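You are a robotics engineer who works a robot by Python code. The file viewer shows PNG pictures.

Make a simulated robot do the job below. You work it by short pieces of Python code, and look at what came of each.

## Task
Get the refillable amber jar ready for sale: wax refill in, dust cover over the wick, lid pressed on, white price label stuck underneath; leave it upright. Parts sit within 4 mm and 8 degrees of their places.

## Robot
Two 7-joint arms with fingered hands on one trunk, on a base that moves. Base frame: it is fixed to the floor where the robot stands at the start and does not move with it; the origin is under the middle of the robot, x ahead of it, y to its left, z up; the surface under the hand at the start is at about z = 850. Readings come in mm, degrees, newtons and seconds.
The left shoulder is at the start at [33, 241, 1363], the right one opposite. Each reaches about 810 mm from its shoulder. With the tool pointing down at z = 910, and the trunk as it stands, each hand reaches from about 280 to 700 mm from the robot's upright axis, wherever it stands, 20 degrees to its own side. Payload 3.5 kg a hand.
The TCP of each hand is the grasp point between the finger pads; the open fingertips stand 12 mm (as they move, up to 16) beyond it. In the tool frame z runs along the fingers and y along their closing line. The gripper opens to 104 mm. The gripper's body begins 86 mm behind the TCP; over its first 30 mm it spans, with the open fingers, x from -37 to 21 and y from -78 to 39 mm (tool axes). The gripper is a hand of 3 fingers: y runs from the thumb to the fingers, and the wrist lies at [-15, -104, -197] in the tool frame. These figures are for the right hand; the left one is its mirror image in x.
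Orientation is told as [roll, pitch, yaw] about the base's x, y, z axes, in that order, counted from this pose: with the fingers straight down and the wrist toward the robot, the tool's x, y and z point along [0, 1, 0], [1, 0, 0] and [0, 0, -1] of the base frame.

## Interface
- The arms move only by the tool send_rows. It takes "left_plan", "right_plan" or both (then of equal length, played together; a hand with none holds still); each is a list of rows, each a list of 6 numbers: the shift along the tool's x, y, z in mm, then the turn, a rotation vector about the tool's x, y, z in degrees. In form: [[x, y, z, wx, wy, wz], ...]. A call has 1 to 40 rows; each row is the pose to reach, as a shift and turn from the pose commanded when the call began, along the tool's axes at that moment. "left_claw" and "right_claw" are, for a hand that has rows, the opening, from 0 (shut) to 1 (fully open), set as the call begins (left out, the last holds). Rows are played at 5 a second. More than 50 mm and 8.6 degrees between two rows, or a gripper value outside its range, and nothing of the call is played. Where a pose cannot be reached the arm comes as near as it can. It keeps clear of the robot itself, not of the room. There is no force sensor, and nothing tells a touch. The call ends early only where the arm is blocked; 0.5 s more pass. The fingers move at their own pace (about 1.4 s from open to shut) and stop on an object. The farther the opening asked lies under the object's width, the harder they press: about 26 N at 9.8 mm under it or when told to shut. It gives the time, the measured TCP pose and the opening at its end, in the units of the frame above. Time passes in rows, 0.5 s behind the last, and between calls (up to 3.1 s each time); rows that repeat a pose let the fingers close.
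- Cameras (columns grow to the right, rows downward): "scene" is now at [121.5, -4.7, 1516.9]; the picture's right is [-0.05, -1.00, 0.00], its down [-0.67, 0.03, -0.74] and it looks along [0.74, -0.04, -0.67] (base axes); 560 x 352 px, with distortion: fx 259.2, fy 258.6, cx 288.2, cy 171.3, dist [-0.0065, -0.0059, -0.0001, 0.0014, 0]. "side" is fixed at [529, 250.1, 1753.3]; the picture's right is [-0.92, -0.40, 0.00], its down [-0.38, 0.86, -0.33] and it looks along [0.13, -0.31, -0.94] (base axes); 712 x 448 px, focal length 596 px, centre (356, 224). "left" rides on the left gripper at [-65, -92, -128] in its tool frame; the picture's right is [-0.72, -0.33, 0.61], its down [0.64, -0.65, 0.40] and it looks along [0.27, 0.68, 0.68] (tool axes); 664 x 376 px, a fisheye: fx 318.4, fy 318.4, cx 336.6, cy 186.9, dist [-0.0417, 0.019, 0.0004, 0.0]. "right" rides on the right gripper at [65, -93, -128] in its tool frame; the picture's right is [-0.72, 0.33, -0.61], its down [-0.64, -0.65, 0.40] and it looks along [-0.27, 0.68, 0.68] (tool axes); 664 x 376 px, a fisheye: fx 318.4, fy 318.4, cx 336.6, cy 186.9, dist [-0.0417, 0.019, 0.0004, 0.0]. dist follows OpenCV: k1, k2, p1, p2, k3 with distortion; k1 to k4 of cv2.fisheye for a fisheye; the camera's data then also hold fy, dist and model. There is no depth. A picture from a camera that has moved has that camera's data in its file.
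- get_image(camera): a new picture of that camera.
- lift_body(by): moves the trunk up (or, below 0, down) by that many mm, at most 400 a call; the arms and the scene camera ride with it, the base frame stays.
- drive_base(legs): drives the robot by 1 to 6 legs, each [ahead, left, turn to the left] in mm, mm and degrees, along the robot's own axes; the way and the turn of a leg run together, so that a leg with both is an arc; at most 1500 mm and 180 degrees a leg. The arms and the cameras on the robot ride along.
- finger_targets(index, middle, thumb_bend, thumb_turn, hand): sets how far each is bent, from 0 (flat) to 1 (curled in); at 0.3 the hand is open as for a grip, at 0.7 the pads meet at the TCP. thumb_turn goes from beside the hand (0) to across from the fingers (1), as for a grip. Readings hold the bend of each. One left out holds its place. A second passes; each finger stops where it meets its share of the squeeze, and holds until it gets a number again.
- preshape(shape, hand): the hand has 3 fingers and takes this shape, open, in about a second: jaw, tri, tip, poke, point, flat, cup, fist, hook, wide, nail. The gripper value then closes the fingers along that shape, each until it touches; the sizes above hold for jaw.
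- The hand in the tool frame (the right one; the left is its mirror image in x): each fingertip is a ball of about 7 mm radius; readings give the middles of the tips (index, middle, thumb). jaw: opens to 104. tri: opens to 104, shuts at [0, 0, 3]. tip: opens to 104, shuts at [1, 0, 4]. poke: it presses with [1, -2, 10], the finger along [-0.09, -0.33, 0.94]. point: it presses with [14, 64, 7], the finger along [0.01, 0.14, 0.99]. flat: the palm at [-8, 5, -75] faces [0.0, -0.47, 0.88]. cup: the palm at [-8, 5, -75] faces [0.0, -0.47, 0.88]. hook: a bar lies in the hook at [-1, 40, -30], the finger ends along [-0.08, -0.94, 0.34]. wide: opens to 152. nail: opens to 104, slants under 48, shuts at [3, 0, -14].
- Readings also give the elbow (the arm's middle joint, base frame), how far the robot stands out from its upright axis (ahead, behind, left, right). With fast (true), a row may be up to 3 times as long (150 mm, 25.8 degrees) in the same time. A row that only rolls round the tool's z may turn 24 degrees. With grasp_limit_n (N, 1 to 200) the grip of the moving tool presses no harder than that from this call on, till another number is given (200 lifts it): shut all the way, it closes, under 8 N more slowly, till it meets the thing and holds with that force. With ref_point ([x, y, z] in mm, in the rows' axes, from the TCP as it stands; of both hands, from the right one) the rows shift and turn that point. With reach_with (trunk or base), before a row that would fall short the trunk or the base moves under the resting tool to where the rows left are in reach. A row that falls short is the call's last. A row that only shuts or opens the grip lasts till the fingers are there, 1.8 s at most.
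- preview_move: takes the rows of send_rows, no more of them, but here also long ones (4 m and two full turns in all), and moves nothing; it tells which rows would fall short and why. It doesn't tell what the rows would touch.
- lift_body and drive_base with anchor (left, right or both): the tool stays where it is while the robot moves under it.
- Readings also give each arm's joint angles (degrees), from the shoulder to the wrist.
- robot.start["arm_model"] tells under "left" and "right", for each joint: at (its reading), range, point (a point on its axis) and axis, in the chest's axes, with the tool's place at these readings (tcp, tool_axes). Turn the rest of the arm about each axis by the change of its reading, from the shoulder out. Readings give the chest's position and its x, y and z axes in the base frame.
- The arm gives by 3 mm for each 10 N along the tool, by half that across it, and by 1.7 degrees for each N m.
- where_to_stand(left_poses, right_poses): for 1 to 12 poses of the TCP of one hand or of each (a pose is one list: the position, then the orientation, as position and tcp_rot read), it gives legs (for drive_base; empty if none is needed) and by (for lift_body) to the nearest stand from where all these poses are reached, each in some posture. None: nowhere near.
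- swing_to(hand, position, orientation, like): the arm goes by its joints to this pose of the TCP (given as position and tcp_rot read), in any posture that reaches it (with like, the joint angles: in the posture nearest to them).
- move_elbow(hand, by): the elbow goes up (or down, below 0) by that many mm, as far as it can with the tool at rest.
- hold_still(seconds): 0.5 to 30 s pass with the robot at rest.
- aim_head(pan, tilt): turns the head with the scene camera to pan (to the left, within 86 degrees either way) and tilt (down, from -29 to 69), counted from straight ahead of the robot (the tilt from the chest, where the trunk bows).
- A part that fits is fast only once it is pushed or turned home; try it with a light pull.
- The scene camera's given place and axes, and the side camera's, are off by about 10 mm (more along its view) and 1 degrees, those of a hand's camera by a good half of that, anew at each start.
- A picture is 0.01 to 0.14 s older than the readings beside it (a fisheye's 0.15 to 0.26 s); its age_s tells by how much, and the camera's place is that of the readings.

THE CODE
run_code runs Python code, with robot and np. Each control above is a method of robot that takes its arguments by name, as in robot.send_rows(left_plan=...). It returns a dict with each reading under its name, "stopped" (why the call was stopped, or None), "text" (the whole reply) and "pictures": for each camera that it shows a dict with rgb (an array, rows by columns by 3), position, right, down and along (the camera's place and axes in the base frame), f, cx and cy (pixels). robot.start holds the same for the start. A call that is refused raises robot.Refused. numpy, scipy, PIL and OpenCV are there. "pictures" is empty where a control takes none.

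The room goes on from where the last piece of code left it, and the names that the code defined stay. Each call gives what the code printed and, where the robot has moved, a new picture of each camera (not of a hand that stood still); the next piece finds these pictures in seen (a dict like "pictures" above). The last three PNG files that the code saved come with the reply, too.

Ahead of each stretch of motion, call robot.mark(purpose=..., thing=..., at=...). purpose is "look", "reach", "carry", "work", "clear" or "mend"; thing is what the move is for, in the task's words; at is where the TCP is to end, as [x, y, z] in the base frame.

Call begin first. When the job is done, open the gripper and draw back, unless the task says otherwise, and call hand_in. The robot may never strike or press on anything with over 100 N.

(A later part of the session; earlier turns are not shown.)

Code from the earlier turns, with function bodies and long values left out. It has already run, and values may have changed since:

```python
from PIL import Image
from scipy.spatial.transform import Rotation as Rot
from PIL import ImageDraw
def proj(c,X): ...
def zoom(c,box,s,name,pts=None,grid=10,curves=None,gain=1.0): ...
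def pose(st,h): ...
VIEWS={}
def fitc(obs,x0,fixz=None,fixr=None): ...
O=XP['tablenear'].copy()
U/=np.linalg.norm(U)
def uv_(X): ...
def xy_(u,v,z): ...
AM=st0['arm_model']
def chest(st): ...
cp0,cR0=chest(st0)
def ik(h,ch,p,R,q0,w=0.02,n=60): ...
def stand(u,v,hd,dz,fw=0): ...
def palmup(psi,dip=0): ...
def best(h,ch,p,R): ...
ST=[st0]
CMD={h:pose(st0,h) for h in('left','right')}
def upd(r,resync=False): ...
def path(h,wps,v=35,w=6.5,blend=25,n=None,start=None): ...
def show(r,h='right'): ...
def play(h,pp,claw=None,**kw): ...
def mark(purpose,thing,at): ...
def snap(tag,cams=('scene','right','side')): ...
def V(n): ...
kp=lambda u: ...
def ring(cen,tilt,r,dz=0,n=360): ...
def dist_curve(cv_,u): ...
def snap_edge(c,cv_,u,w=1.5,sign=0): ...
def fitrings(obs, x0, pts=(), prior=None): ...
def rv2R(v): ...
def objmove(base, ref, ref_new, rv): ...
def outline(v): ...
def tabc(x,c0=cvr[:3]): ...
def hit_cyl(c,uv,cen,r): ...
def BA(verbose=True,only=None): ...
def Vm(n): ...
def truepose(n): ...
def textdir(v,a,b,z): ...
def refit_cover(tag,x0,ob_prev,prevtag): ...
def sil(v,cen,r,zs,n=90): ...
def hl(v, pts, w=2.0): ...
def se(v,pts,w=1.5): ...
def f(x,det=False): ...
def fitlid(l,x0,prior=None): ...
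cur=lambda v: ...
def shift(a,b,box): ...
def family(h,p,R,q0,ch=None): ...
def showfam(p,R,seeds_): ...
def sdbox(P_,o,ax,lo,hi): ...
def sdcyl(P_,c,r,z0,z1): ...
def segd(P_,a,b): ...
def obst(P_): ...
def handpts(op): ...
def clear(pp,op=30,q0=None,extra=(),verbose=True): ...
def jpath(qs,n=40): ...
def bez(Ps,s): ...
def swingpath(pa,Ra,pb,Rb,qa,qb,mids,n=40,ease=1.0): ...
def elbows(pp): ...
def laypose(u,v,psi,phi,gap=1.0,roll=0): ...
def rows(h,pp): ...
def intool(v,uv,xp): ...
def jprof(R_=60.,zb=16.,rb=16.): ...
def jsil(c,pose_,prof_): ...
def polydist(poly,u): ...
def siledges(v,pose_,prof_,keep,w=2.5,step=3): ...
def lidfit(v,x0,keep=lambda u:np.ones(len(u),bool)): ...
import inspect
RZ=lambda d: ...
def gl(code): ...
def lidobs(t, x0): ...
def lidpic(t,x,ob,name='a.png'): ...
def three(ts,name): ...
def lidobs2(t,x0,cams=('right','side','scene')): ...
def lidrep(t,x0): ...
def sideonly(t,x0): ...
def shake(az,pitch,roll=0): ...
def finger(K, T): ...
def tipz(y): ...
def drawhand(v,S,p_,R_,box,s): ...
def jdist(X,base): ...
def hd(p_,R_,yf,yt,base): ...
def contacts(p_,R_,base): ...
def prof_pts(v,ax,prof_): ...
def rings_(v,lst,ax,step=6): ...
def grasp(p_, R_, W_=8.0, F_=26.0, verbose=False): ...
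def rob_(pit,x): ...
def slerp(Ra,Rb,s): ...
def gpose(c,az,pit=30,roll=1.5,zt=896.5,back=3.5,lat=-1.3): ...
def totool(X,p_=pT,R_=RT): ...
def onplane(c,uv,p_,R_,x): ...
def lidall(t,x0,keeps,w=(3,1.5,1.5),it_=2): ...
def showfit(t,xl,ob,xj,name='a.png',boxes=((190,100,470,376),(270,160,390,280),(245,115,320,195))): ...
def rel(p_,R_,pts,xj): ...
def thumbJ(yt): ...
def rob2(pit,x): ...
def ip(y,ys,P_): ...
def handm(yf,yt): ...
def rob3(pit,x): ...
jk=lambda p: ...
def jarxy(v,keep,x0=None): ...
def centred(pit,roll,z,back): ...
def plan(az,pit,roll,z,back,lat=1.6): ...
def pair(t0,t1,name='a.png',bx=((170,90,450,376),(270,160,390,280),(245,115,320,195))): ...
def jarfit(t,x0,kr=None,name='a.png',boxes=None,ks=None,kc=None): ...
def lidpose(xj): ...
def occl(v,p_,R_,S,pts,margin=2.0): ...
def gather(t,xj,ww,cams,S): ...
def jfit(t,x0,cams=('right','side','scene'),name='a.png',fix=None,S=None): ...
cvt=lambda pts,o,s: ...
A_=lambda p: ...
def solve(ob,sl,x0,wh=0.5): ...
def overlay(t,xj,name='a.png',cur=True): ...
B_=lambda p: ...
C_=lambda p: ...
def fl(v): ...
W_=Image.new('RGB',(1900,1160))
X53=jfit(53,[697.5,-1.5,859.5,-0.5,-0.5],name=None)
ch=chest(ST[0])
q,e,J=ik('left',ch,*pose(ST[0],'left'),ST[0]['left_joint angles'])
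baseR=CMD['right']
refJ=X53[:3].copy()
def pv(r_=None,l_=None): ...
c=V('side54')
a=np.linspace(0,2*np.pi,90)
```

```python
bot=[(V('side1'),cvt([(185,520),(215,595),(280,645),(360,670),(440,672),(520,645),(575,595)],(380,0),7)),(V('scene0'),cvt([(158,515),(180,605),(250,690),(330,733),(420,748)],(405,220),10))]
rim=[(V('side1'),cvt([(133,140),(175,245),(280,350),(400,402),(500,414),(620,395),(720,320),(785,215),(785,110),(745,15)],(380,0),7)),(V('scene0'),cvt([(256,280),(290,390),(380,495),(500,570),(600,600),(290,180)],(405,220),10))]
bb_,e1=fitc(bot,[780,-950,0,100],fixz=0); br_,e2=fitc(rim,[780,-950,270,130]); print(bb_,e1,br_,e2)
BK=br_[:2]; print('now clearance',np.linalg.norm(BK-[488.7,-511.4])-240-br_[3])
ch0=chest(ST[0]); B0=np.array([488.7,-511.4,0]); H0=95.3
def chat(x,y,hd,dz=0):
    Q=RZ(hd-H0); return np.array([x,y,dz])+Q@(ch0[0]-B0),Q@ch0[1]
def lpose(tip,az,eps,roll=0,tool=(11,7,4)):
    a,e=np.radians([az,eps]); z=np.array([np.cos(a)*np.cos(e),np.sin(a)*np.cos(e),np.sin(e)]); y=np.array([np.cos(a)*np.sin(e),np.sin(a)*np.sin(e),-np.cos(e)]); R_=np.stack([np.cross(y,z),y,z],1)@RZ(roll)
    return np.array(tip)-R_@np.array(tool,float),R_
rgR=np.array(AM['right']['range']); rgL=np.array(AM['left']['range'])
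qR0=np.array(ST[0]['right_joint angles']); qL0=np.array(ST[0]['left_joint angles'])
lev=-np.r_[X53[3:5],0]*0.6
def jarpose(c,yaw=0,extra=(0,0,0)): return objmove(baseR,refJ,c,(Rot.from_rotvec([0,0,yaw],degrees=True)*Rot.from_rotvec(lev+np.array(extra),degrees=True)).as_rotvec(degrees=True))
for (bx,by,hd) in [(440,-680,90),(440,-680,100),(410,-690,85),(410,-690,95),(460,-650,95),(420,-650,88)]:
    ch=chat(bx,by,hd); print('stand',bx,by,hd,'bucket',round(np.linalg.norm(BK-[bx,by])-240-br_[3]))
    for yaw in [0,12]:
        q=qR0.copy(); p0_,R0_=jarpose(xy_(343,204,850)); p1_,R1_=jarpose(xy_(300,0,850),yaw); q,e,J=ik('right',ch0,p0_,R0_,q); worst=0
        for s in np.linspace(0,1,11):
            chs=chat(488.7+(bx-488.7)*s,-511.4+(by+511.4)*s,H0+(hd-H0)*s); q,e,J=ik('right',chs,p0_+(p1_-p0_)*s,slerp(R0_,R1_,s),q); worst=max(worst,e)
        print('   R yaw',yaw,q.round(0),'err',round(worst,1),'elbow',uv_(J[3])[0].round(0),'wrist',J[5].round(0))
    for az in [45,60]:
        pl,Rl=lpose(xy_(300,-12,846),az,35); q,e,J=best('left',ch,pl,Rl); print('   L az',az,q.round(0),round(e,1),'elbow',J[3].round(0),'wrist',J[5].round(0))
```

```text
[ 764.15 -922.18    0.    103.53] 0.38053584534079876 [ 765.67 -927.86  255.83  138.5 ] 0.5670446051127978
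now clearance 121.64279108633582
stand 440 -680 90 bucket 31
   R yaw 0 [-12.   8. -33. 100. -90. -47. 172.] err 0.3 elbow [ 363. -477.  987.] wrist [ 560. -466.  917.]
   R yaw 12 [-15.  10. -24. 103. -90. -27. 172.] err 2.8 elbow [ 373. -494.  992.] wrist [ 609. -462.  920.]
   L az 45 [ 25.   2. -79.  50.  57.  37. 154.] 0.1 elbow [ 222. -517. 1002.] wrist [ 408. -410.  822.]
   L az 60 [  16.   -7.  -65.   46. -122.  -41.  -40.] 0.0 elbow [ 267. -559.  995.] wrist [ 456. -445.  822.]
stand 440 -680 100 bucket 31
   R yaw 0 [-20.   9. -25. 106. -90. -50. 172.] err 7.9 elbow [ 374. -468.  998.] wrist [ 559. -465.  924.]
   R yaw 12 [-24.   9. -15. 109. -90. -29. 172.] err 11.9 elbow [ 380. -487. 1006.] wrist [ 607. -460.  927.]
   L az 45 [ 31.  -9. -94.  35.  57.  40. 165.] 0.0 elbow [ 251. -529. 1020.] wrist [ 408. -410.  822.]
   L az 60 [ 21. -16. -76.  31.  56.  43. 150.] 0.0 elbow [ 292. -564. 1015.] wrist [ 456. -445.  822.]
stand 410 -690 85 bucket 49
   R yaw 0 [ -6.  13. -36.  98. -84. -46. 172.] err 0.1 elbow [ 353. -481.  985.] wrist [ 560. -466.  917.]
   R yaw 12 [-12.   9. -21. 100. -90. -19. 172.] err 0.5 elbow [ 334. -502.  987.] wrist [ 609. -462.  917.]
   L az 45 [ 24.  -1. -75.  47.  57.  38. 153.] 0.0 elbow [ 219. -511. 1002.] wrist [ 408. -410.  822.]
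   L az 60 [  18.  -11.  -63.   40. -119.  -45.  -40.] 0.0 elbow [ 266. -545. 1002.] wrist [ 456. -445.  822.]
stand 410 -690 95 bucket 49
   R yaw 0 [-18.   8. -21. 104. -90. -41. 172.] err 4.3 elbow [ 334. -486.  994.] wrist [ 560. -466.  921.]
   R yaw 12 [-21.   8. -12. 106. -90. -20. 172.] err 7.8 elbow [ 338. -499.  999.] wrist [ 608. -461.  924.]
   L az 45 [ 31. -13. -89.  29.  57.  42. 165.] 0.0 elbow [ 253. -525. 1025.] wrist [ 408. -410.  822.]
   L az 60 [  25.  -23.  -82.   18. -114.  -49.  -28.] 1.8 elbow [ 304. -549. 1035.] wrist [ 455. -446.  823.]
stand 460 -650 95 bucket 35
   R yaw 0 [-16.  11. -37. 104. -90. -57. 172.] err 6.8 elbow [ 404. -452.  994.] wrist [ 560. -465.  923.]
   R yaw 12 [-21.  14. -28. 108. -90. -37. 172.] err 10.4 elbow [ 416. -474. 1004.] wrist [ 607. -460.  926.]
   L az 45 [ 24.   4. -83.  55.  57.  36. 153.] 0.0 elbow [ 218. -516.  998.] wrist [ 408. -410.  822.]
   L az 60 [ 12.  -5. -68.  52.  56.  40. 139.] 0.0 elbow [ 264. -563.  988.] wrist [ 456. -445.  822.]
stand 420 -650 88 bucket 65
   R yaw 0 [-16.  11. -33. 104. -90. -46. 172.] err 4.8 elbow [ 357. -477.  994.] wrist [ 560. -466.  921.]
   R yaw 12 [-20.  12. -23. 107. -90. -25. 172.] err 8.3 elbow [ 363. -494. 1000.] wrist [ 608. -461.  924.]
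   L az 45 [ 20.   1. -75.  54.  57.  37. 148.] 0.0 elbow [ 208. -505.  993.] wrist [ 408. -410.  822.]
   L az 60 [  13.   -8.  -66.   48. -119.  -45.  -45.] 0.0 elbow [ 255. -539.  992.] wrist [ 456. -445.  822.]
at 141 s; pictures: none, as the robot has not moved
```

```python
print(cR0)
def chat(x,y,hd,dz=0):
    Q=RZ(hd-H0); f_=np.array([np.cos(np.radians(H0)),np.sin(np.radians(H0)),0]); l_=np.array([-f_[1],f_[0],0])
    return np.array([x,y,dz])+Q@(ch0[0]-B0-f_*dz*0.26),Q@Rot.from_rotvec(l_*(-dz*0.05),degrees=True).as_matrix()@ch0[1]
def marg(q,rg): return np.minimum(q-rg[:,0],rg[:,1]-q).min()
def trial(bx,by,hd,dz,yaw0,yaw1,ue=300,verbose=False):
    q=qR0.copy(); worst=0; mm=99; pA,RA=baseR; out=[]
    for s in np.linspace(0,1,4): q,e,J=ik('right',chat(488.7,-511.4,H0,dz*s),pA,RA,q); worst=max(worst,e)
    for s in np.linspace(0,1,7): q,e,J=ik('right',chat(488.7+(bx-488.7)*s,-511.4+(by+511.4)*s,H0+(hd-H0)*s,dz),pA,RA,q); worst=max(worst,e); out.append(uv_(J[3])[0][0])
    ch=chat(bx,by,hd,dz); qs=[q.round(0)]
    for (pB,RB) in [jarpose(xy_(343,204,850),yaw0),jarpose(xy_(ue,-8,850),yaw1)]:
        for s in np.linspace(0,1,7): q,e,J=ik('right',ch,pA+(pB-pA)*s,slerp(RA,RB,s),q); worst=max(worst,e); mm=min(mm,marg(q,rgR))
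        pA,RA=pB,RB; qs.append(q.round(0))
    return worst,mm,max(out),qs,J
for (bx,by,hd) in [(370,-690,80),(340,-690,75),(340,-650,75)]:
  for dz in [0,-70,-130]:
    ch=chat(bx,by,hd,dz); print('stand',bx,by,hd,dz,'bucket',round(np.linalg.norm(BK-[bx,by])-240-br_[3]))
    for y0,y1 in [(0,0),(0,10)]:
        w_,mm,eu,qs,J=trial(bx,by,hd,dz,y0,y1); print('   R',y0,y1,'err %.1f marg %.0f elb u %.0f'%(w_,mm,eu),*qs,'elbow',J[3].round(0))
    for az in [45]:
        pl,Rl=lpose(xy_(300,-12,846),az,35); q,e,J=best('left',ch,pl,Rl); print('   L az',az,q.round(0),round(e,1),'elbow',J[3].round(0))
```

```text
[[ 1.    0.    0.04]
 [ 0.    1.    0.  ]
 [-0.04  0.    1.  ]]
stand 370 -690 80 0 bucket 83
   R 0 0 err 28.8 marg 0 elb u 519 [ 36.   2.  -6.  46. -90.  -7. 172.] [ 30.  -5. -21.  52. -86. -23. 172.] [-11.   4. -22.  98. -92. -26. 171.] elbow [ 620. -739.  984.]
   R 0 10 err 28.8 marg 0 elb u 519 [ 36.   2.  -6.  46. -90.  -7. 172.] [ 30.  -5. -21.  52. -86. -23. 172.] [-11.   8. -18.  99. -90. -13. 172.] elbow [ 644. -739.  986.]
   L az 45 [ 24.  -5. -70.  41.  58.  39. 151.] 0.1 elbow [ 216. -501. 1005.]
stand 370 -690 80 -70 bucket 83
   R 0 0 err 0.1 marg 17 elb u 535 [ 38.  15. -27.  65. -49. -22. 153.] [ 31.   3. -31.  71. -62. -33. 155.] [ -6.  17. -33. 116. -67. -42. 151.] elbow [ 684. -726.  921.]
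   R 0 10 err 0.1 marg 17 elb u 535 [ 38.  15. -27.  65. -49. -22. 153.] [ 31.   3. -31.  71. -62. -33. 155.] [ -5.  24. -31. 117. -59. -32. 150.] elbow [ 723. -723.  931.]
   L az 45 [  16.    2.  -57.   74. -110.  -23.  -59.] 0.0 elbow [ 170. -525.  914.]
stand 370 -690 80 -130 bucket 83
   R 0 0 err 0.1 marg 14 elb u 548 [ 40.  21. -29.  82. -28. -32. 135.] [ 33.   6. -33.  87. -46. -42. 138.] [ -3.  20. -35. 130. -57. -51. 139.] elbow [ 702. -710.  863.]
   R 0 10 err 0.1 marg 13 elb u 548 [ 40.  21. -29.  82. -28. -32. 135.] [ 33.   6. -33.  87. -46. -42. 138.] [ -2.  29. -32. 131. -46. -42. 138.] elbow [ 747. -708.  879.]
   L az 45 [  6.  -3. -43.  92. 101.   8.  74.] 0.1 elbow [ 185. -576.  849.]
stand 340 -690 75 0 bucket 109
   R 0 0 err 45.8 marg 0 elb u 519 [ 42.   0.  -8.  39. -90.  -5. 172.] [ 34.  -6. -24.  47. -84. -20. 172.] [ -8.   5. -21.  95. -89. -20. 169.] elbow [ 593. -745.  982.]
   R 0 10 err 45.8 marg 0 elb u 519 [ 42.   0.  -8.  39. -90.  -5. 172.] [ 34.  -6. -24.  47. -84. -20. 172.] [ -7.   9. -18.  95. -89.  -7. 172.] elbow [ 617. -743.  983.]
   L az 45 [  24.   -7.  -68.   38. -119.  -42.  -32.] 0.0 elbow [ 214. -488. 1008.]
stand 340 -690 75 -70 bucket 109
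   R 0 0 err 0.1 marg 16 elb u 535 [ 43.  10. -25.  54. -56. -13. 156.] [ 34.  -1. -29.  64. -65. -26. 156.] [ -4.  16. -30. 114. -62. -35. 146.] elbow [ 648. -740.  918.]
   R 0 10 err 0.1 marg 16 elb u 535 [ 43.  10. -25.  54. -56. -13. 156.] [ 34.  -1. -29.  64. -65. -26. 156.] [ -2.  24. -30. 114. -51. -26. 145.] elbow [ 692. -736.  929.]
   L az 45 [  17.    1.  -57.   72. -105.  -27.  -63.] 0.0 elbow [ 162. -506.  915.]
stand 340 -690 75 -130 bucket 109
   R 0 0 err 0.1 marg 16 elb u 548 [ 45.  18. -32.  73. -27. -26. 134.] [ 37.   4. -34.  82. -43. -37. 137.] [  1.  21. -34. 128. -50. -47. 136.] elbow [ 680. -722.  863.]
   R 0 10 err 0.1 marg 16 elb u 548 [ 45.  18. -32.  73. -27. -26. 134.] [ 37.   4. -34.  82. -43. -37. 137.] [  3.  30. -32. 128. -39. -38. 135.] elbow [ 726. -720.  880.]
   L az 45 [  5.  -6. -40.  90.  93.  10.  80.] 0.0 elbow [ 177. -566.  851.]
stand 340 -650 75 0 bucket 130
   R 0 0 err 23.7 marg 0 elb u 519 [ 33.   2.  -8.  50. -90.  -4. 172.] [ 25.  -5. -20.  58. -90. -18. 172.] [-14.  10. -24. 102. -90. -24. 172.] elbow [ 610. -740.  990.]
   R 0 10 err 23.7 marg 0 elb u 519 [ 33.   2.  -8.  50. -90.  -4. 172.] [ 25.  -5. -20.  58. -90. -18. 172.] [-14.  10. -16. 102. -90.  -7. 172.] elbow [ 613. -742.  990.]
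   L az 45 [  18.   -6.  -66.   46. -120.  -41.  -39.] 0.0 elbow [ 199. -476.  996.]
stand 340 -650 75 -70 bucket 130
   R 0 0 err 0.1 marg 20 elb u 535 [ 36.  17. -30.  69. -45. -20. 150.] [ 28.   5. -33.  77. -58. -31. 151.] [-10.  21. -33. 119. -67. -38. 152.] elbow [ 667. -733.  930.]
   R 0 10 err 0.1 marg 20 elb u 535 [ 36.  17. -30.  69. -45. -20. 150.] [ 28.   5. -33.  77. -58. -31. 151.] [ -8.  28. -30. 119. -59. -28. 152.] elbow [ 704. -731.  942.]
   L az 45 [  11.    0.  -56.   76. -108.  -28.  -66.] 0.0 elbow [ 157. -498.  910.]
stand 340 -650 75 -130 bucket 130
   R 0 0 err 0.1 marg 11 elb u 548 [ 39.  23. -32.  86. -25. -31. 134.] [ 31.   9. -35.  93. -42. -41. 136.] [ -7.  25. -35. 133. -56. -47. 139.] elbow [ 687. -721.  875.]
   R 0 10 err 0.1 marg 11 elb u 548 [ 39.  23. -32.  86. -25. -31. 134.] [ 31.   9. -35.  93. -42. -41. 136.] [ -5.  33. -31. 133. -45. -37. 139.] elbow [ 731. -719.  892.]
   L az 45 [  1.  -5. -44.  94.  86.  14.  84.] 0.1 elbow [ 167. -550.  852.]
at 141 s; pictures: none, as the robot has not moved
```

```python
LB=np.array([570.28,-24.73,850])
tg=jarpose(LB+[0,0,18])
pp=path('right',[jarpose(refJ+(LB-refJ)*[0.3,0.3,0]+[0,0,8]),tg],v=22,w=3,blend=15)
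rr_=robot.preview_move(right_plan=rows('right',pp)); assert 'fall short' not in rr_['text']
mark('mend','amber jar over the white price label',tg[0])
r=play('right',pp)
r=robot.lift_body(by=-70,anchor='right'); upd(r); show(r); print(r['text'][:300]); print(r['left_position'],r['left_tcp_rot'],r['chest axes'],r['robot x, y, heading'])
o=snap('55')
overlay(55,np.r_[LB+[0,0,18],0,0])
```

```text
t 142.7 stopped None | right [583.6 -35.7 913.6] uv [354.44 190.86 913.6 ] rot [76.1, -6.0, 24.5] w 106.3 err [ 1.7  -0.07 -0.47] [-0.22 -0.31 -0.21]
   q [-6.1, 6.1, -34.3, 98.4, -84.5, -53.9, 166.0] elbow [ 435. -263.  979.] tips [[5.1, 55.4, 3.8], [-11.6, 53.9, 5.4], [-2.0, -70.7, -4.6]] bend [0.33, 0.34, 0.06, 0.97] chest [488.5, -481.1, 1284.1]
t 144.6 stopped None | right [582.1 -36.  914.3] uv [352.91 190.84 914.3 ] rot [76.4, -5.8, 24.6] w 106.4 err [ 0.2  -0.37  0.23] [-0.04 -0.   -0.08]
   q [-7.5, 5.8, -34.1, 115.6, -77.1, -55.5, 149.2] elbow [ 434. -269.  912.] tips [[5.1, 55.4, 3.8], [-11.6, 53.9, 5.4], [-2.4, -69.7, -4.0]] bend [0.33, 0.34, 0.06, 0.97] chest [485.8, -465.1, 1214.0]
time_s: 144.6
left_position: [215.0, -88.3, 1003.9]
left_tcp_rot: [0.2, -13.7, 105.1]
left_grip_width: 103.7
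left_shape: jaw
left_bend: [0.3, 0.3, 0.3, 0.97]
left_fingertips: [[-6.7, 58.0, 3.2], [10.9, 58.9, 3.5], [-0.1, -59.2, 1.2]]
left_joint angles: [21.2, 5.3, -6.7, 144.0, -7.9, -108.6, 12.3]
le
[215.0, -88.3, 1003.9] [0.2, -13.7, 105.1] [[-0.0898, 0.9885, -0.1213], [-0.9959, -0.0905, 0.0001], [-0.0109, 0.1208, 0.9926]] [488.7, -511.4, 95.3]
at 145 s; pictures: scene, right, left, side, a.png
```

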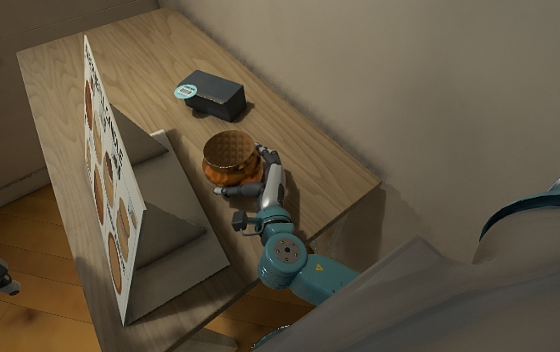

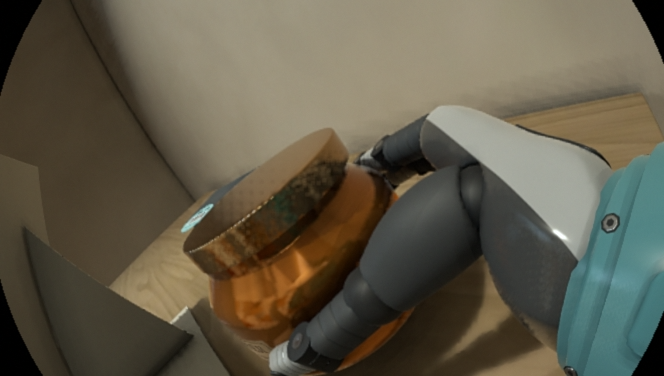

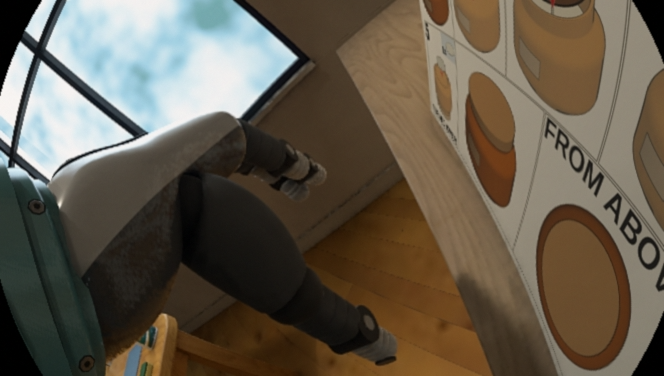

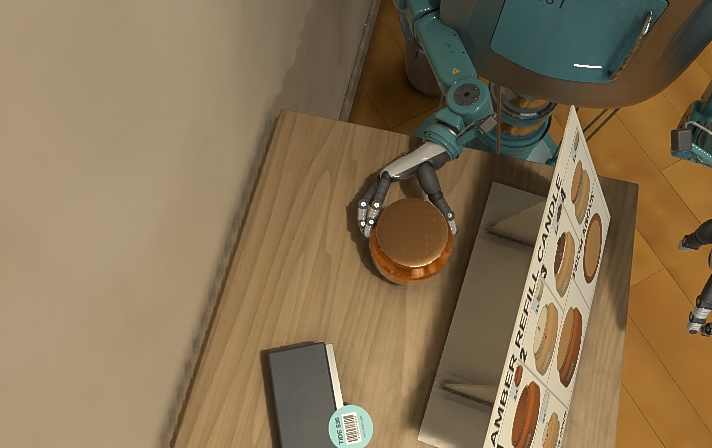

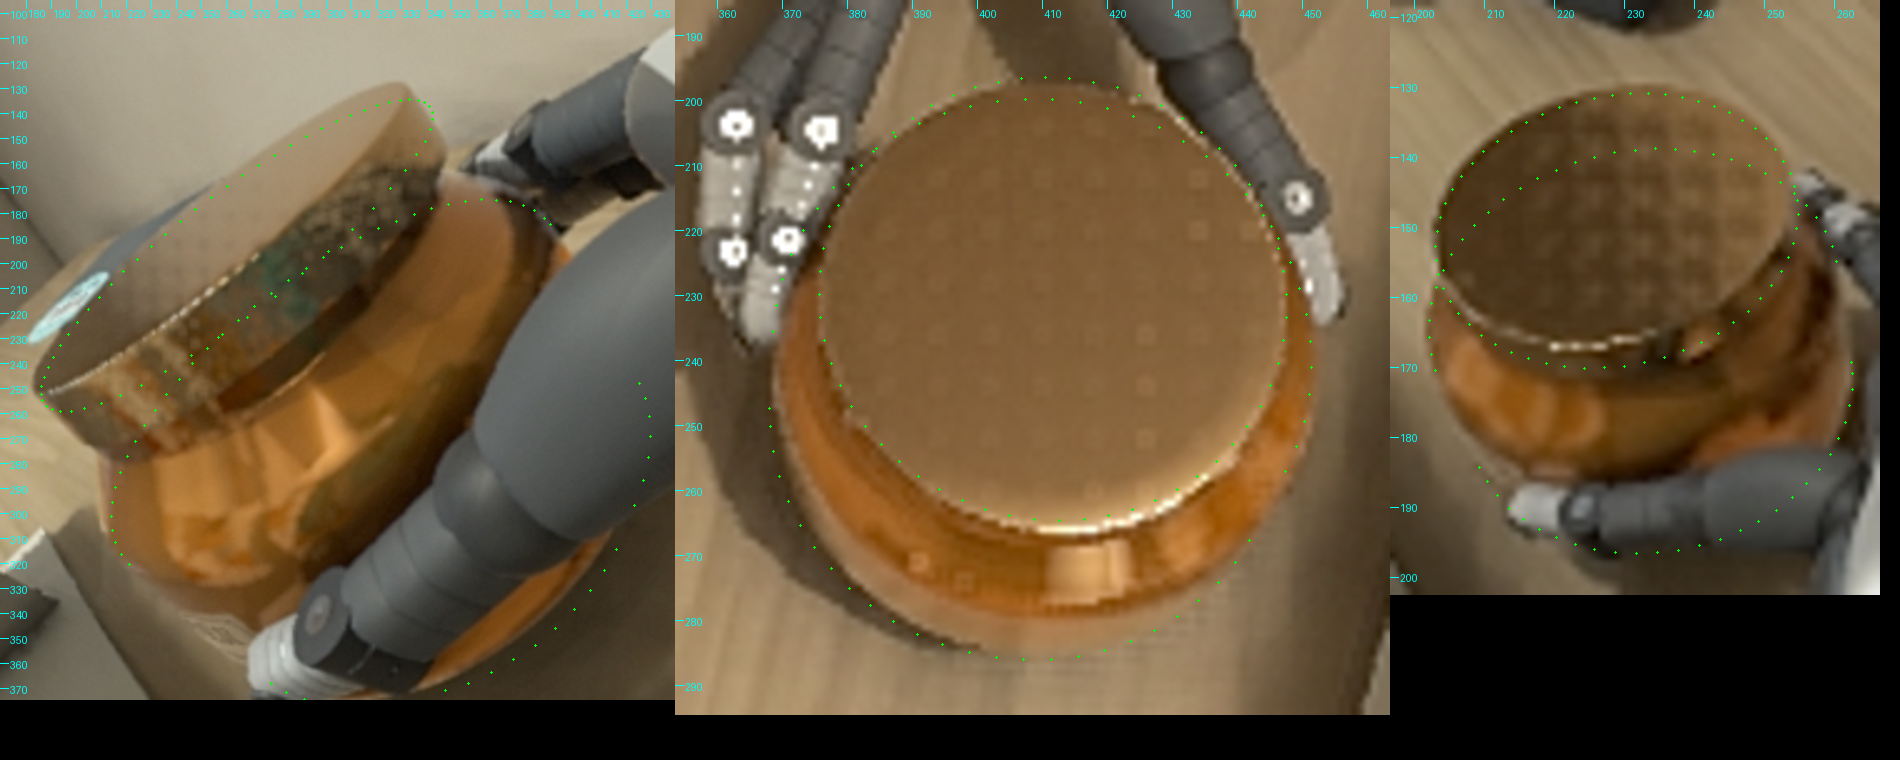

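```python
import inspect
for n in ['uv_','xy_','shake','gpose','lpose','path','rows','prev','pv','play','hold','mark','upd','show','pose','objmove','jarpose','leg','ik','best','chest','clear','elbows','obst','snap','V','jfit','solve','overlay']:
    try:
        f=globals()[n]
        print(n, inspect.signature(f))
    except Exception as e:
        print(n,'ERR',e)
print(CMD)
print(ST[0].keys())
print(ST[0]['text'])
```

```text
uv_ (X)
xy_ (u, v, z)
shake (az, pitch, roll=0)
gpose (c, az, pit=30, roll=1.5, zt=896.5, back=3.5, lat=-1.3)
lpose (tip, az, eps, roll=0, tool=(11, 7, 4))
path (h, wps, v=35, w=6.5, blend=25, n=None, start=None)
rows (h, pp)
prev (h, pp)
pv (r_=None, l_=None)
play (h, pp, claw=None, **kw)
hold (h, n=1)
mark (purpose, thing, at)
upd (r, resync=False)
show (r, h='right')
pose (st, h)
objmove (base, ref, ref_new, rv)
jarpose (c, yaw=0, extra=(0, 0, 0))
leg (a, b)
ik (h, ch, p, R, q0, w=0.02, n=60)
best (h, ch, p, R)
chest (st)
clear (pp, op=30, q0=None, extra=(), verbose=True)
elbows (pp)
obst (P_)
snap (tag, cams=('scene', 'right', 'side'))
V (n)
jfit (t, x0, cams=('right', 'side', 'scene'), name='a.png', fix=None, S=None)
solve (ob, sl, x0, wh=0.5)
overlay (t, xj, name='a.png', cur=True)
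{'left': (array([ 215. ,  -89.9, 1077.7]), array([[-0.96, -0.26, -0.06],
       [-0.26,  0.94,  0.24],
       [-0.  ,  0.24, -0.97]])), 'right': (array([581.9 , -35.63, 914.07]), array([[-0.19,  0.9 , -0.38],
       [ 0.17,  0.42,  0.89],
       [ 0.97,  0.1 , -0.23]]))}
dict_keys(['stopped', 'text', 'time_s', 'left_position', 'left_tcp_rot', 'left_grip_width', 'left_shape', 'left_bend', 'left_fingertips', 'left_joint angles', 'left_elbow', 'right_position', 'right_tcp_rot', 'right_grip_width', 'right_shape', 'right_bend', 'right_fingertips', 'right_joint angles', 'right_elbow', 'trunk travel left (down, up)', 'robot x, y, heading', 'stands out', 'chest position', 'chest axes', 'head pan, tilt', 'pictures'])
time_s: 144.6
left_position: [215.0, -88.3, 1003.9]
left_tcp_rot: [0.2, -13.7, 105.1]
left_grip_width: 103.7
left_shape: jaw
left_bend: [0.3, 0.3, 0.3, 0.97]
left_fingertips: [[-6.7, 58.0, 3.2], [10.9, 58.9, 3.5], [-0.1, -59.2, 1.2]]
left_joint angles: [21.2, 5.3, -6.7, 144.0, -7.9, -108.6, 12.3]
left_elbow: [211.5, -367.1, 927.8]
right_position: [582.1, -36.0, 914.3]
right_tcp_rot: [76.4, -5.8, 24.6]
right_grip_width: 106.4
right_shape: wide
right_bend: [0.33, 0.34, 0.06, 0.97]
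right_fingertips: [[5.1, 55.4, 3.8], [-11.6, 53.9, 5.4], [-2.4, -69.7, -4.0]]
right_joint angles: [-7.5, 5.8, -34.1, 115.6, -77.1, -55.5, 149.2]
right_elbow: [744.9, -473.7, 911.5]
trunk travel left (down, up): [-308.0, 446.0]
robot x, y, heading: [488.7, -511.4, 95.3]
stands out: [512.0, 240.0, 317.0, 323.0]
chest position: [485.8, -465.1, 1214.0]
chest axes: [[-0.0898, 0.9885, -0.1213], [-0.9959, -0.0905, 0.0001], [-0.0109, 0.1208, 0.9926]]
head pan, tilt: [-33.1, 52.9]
at 145 s; pictures: none, as the robot has not moved
```

```python
snap('56',cams=('scene','right','side','left'))
from PIL import Image
ims=[V(c+'56')['rgb'] if isinstance(V(c+'56'),dict) else V(c+'56') for c in ('scene','right','side','left')]
print([type(i) for i in ims],[getattr(i,'shape',None) for i in ims])
W=np.zeros((448+376,712+664,3),np.uint8)
W[:352,:560]=ims[0]; W[:376,712:]=ims[1]; W[376:376+448,:712]=ims[2]; W[376:376+376,712:]=ims[3]
Image.fromarray(W).save('all.png')
print(uv_(np.array([570.28,-24.73,850])), xy_(0,0,850), xy_(100,0,850), xy_(0,100,850))
```

```text
[<class 'numpy.ndarray'>, <class 'numpy.ndarray'>, <class 'numpy.ndarray'>, <class 'numpy.ndarray'>] [(352, 560, 3), (376, 664, 3), (448, 712, 3), (376, 664, 3)]
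Traceback (most recent call last):
  File "code161", line 8, in <module>
    print(uv_(np.array([570.28,-24.73,850])), xy_(0,0,850), xy_(100,0,850), xy_(0,100,850))
          ~~~^^^^^^^^^^^^^^^^^^^^^^^^^^^^^^^
  File "code9", line 6, in uv_
    def uv_(X): X=np.atleast_2d(X); return np.stack([(X-O)@U,(X-O)@W,X[:,2]],1)
                                                             ~~~~~^~
ValueError: matmul: Input operand 1 has a mismatch in its core dimension 0, with gufunc signature (n?,k),(k,m?)->(n?,m?) (size 1376 is different from 3)
at 145 s; pictures: all.png
```

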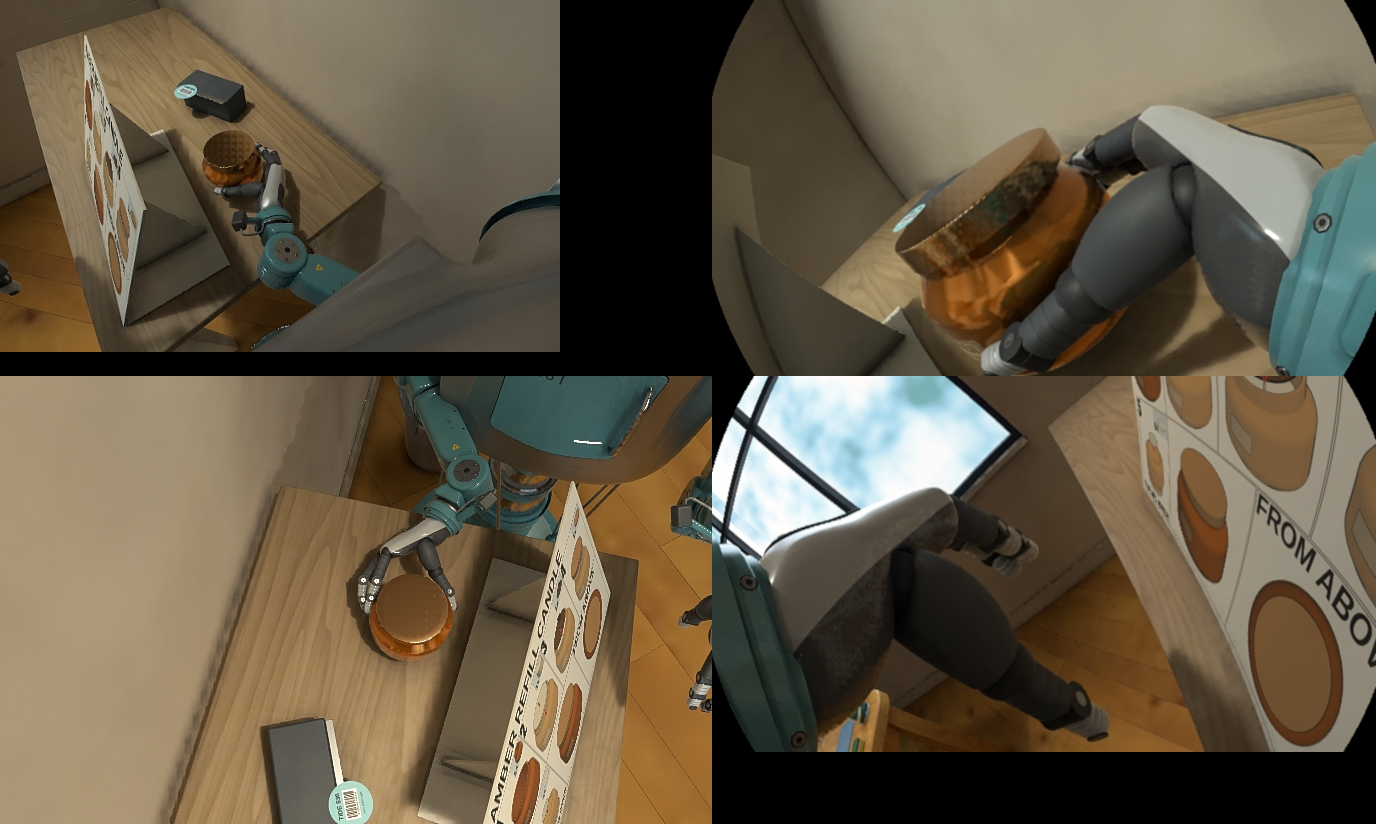

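```python
print(O,U)
W=np.cross([0,0,1.],U)
print(W, uv_(np.array([570.28,-24.73,850])), xy_(0,0,850), xy_(100,0,850), xy_(0,100,850))
import dis
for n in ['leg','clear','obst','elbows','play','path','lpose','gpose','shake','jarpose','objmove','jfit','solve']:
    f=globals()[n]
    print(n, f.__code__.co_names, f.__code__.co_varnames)
```

```text
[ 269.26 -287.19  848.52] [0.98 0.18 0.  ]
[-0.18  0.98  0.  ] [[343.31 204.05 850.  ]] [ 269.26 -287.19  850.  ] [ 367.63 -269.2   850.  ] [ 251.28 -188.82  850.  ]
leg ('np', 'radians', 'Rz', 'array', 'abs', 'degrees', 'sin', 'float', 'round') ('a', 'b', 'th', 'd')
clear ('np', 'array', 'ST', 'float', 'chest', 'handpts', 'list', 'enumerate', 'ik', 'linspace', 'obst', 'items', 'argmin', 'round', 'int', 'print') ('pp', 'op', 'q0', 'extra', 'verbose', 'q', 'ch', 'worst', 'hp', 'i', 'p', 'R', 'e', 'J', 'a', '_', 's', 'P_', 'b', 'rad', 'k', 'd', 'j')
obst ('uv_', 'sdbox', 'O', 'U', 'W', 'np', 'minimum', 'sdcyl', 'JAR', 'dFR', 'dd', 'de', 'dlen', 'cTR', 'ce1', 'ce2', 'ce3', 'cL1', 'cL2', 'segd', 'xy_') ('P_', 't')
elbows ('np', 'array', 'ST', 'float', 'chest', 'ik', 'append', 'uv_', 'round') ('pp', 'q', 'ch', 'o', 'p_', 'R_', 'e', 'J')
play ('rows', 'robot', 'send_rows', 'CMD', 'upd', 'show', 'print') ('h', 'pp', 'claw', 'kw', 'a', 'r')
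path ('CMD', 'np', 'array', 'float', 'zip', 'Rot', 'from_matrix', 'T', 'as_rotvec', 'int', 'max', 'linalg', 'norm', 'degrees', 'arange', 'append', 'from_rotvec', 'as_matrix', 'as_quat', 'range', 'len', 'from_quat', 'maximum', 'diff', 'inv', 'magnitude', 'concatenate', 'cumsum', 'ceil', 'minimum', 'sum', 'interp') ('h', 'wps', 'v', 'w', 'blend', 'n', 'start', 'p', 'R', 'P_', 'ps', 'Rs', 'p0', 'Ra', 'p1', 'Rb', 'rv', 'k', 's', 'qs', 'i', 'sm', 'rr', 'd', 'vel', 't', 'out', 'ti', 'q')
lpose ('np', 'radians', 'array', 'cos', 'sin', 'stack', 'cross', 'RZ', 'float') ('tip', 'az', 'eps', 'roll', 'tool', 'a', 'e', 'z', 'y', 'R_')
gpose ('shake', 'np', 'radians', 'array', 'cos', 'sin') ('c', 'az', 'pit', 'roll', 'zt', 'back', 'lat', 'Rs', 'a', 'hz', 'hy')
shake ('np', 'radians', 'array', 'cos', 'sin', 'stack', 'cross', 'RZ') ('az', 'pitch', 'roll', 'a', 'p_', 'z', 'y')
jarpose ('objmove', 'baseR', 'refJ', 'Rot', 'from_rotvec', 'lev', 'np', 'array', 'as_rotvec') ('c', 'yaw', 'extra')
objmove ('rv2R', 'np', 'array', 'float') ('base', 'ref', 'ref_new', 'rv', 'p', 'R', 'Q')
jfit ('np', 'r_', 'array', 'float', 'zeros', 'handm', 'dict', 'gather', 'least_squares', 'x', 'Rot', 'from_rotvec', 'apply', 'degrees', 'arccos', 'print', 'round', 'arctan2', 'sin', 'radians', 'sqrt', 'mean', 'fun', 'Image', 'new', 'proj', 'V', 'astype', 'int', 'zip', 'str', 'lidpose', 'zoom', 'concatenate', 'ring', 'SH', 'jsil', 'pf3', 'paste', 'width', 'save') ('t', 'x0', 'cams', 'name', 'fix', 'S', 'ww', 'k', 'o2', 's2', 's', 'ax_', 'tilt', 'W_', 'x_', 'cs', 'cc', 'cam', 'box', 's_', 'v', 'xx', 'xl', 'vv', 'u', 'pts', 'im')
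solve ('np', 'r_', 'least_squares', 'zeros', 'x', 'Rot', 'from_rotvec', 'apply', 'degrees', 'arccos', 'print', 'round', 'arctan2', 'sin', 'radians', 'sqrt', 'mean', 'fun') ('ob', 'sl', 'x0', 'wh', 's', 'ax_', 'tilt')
at 145 s; pictures: none, as the robot has not moved
```

```python
import os,glob
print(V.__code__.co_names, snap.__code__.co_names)
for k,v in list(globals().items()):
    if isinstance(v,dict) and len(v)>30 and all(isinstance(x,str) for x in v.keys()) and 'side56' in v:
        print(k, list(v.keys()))
print(sorted(glob.glob('*.png')))
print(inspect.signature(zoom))
```

```text
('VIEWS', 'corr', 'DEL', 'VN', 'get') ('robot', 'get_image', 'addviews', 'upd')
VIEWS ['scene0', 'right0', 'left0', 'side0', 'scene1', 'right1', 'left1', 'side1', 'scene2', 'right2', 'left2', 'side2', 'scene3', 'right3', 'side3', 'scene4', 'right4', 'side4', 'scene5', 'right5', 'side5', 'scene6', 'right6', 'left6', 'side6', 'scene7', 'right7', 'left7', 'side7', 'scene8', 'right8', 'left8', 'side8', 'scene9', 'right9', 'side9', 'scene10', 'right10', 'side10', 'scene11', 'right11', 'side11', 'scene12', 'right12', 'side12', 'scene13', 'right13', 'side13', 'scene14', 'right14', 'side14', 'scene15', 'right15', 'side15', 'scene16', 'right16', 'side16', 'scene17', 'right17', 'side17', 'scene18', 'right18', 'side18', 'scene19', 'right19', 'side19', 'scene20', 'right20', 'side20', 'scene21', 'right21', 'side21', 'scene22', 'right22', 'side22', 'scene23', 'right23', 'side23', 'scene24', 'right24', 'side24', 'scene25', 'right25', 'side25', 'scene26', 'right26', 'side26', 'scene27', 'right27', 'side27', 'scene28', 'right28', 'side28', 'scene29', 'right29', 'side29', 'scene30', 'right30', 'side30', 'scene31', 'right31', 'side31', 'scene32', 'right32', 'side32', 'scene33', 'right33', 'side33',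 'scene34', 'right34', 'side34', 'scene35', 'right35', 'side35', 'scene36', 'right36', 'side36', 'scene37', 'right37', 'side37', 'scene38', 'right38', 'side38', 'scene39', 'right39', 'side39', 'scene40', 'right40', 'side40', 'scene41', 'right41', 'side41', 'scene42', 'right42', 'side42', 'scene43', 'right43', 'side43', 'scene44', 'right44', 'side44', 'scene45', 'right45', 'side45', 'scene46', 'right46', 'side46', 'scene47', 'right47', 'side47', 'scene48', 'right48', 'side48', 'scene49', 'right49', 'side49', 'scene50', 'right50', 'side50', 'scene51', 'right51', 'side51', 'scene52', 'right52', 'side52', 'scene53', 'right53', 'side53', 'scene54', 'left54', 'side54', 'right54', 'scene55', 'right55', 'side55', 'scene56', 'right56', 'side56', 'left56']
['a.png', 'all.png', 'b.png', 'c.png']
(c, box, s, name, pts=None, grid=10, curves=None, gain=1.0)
at 145 s; pictures: none, as the robot has not moved
```

```python
def sheet(names,fn='all.png',cols=2):
    ims=[VIEWS[n]['rgb'] for n in names]
    w=max(i.shape[1] for i in ims); h=max(i.shape[0] for i in ims)
    rws=(len(ims)+cols-1)//cols
    S_=np.zeros((h*rws,w*cols,3),np.uint8)
    for k,i in enumerate(ims):
        S_[(k//cols)*h:(k//cols)*h+i.shape[0],(k%cols)*w:(k%cols)*w+i.shape[1]]=i
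    Image.fromarray(S_).save(fn)
sheet(['scene0','side0','right0','left0'],'a.png')
sheet(['side52','side53','side54','side55'],'b.png')
LB=np.array([570.28,-24.73,850.])
for n in VIEWS:
    if n.startswith('right'):
        c=V(n); 
        try:
            p=np.ravel(proj(c,LB)); d=np.linalg.norm(c['position']-LB)
            if 0<p[0]<664 and 0<p[1]<376: print(n,p.round(),round(d),end=' | ')
        except Exception as e: print(n,e); break
```

```text
Traceback (most recent call last):
  File "code164", line 9, in <module>
    sheet(['scene0','side0','right0','left0'],'a.png')
    ~~~~~^^^^^^^^^^^^^^^^^^^^^^^^^^^^^^^^^^^^^^^^^^^^^
  File "code164", line 2, in sheet
    ims=[VIEWS[n]['rgb'] for n in names]
         ~~~~~~~~^^^^^^^
TypeError: tuple indices must be integers or slices, not str
at 145 s; pictures: none, as the robot has not moved
```

```python
def sheet(names,fn='all.png',cols=2):
    ims=[V(n)['rgb'] for n in names]
    w=max(i.shape[1] for i in ims); h=max(i.shape[0] for i in ims)
    rws=(len(ims)+cols-1)//cols
    S_=np.zeros((h*rws,w*cols,3),np.uint8)
    for k,i in enumerate(ims):
        S_[(k//cols)*h:(k//cols)*h+i.shape[0],(k%cols)*w:(k%cols)*w+i.shape[1]]=i
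    Image.fromarray(S_).save(fn)
sheet(['scene0','side0','right0','left0'],'a.png')
sheet(['side52','side53','side54','side55'],'b.png')
LB=np.array([570.28,-24.73,850.])
print(V('right55').keys())
for n in VIEWS:
    if n.startswith('right'):
        c=V(n); 
        try:
            p=np.ravel(proj(c,LB)); d=np.linalg.norm(c['position']-LB)
            if 0<p[0]<664 and 0<p[1]<376: print(n,p.round(),round(d),end=' | ')
        except Exception as e: print(n,e); break
```

```text
dict_keys(['position', 'right', 'down', 'along', 'f', 'cx', 'cy', 'fy', 'dist', 'model', 'age_s', 'rgb'])
right0 [145. 142.] 490 | right1 [145. 142.] 490 | right2 [247. 229.] 477 | right3 [159. 213.] 361 | right4 [104.  70.] 298 | right5 [108.  40.] 272 | right6 [ 96. 254.] 289 | right7 [ 92. 251.] 261 | right8 [ 92. 243.] 231 | right17 [324. 123.] 288 | right18 [347. 101.] 269 | right19 [345. 103.] 267 | right20 [123. 184.] 263 | right21 [126. 190.] 258 | right22 [127. 190.] 255 | right23 [116. 194.] 264 | right24 [111. 195.] 256 | right25 [113. 183.] 244 | right26 [114. 185.] 248 | right27 [521.   3.] 178 | right30 [282. 308.] 197 | right31 [275. 283.] 209 | right32 [275. 283.] 209 | right33 [101. 219.] 257 | right34 [102. 208.] 233 | right35 [101. 216.] 246 | right36 [ 92. 201.] 238 | right37 [ 93. 193.] 223 | right38 [104. 218.] 255 | right39 [102. 218.] 248 | right40 [101. 207.] 232 | right41 [101. 209.] 237 | right46 [129. 343.] 251 | right47 [126. 352.] 247 | right51 [348. 307.] 208 | right52 [343. 299.] 203 | right55 [361. 319.] 219 | right56 [361. 319.] 219 |
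at 145 s; pictures: a.png, b.png
```

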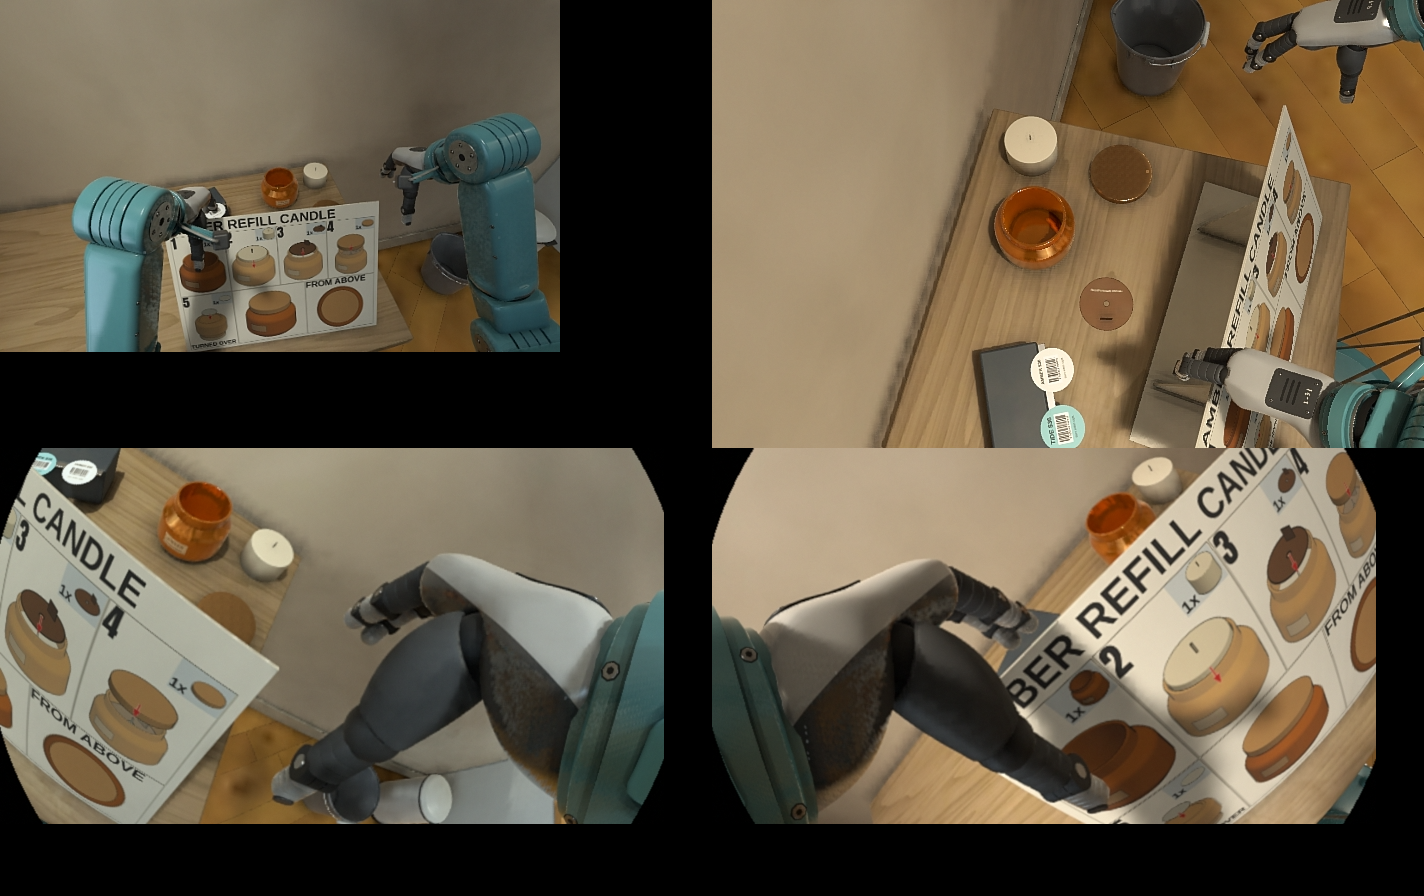

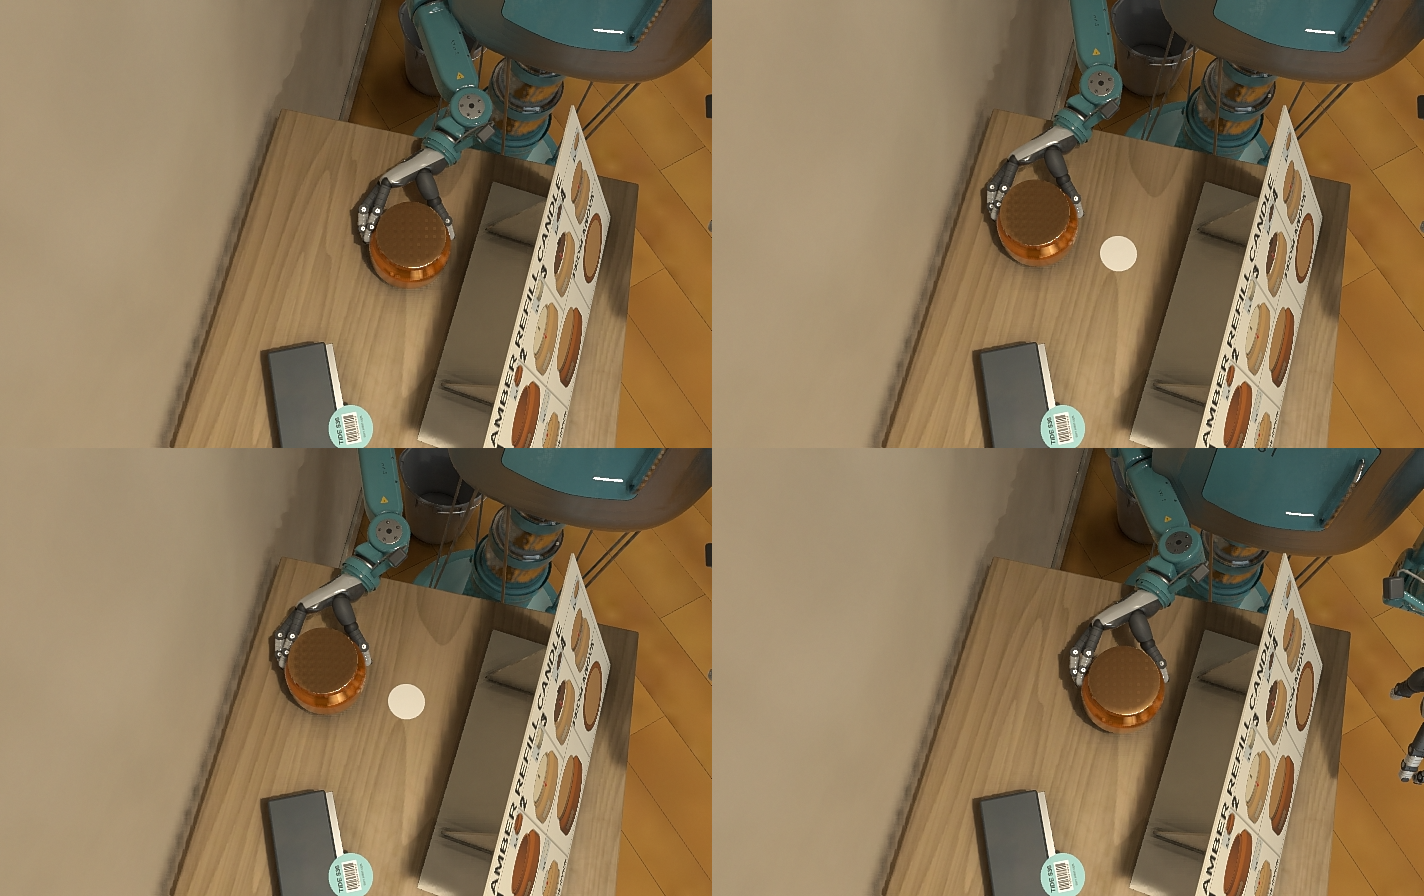

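```python
sheet(['left1','left2','left6','left54'],'a.png')
sheet(['scene1','scene2','scene3','scene6'],'b.png')
im=Image.fromarray(V('scene0')['rgb']).crop((170,280,310,352)).resize((140*8,72*8),Image.BICUBIC); im.save('c.png')
```

```text
at 145 s; pictures: a.png, b.png, c.png
```

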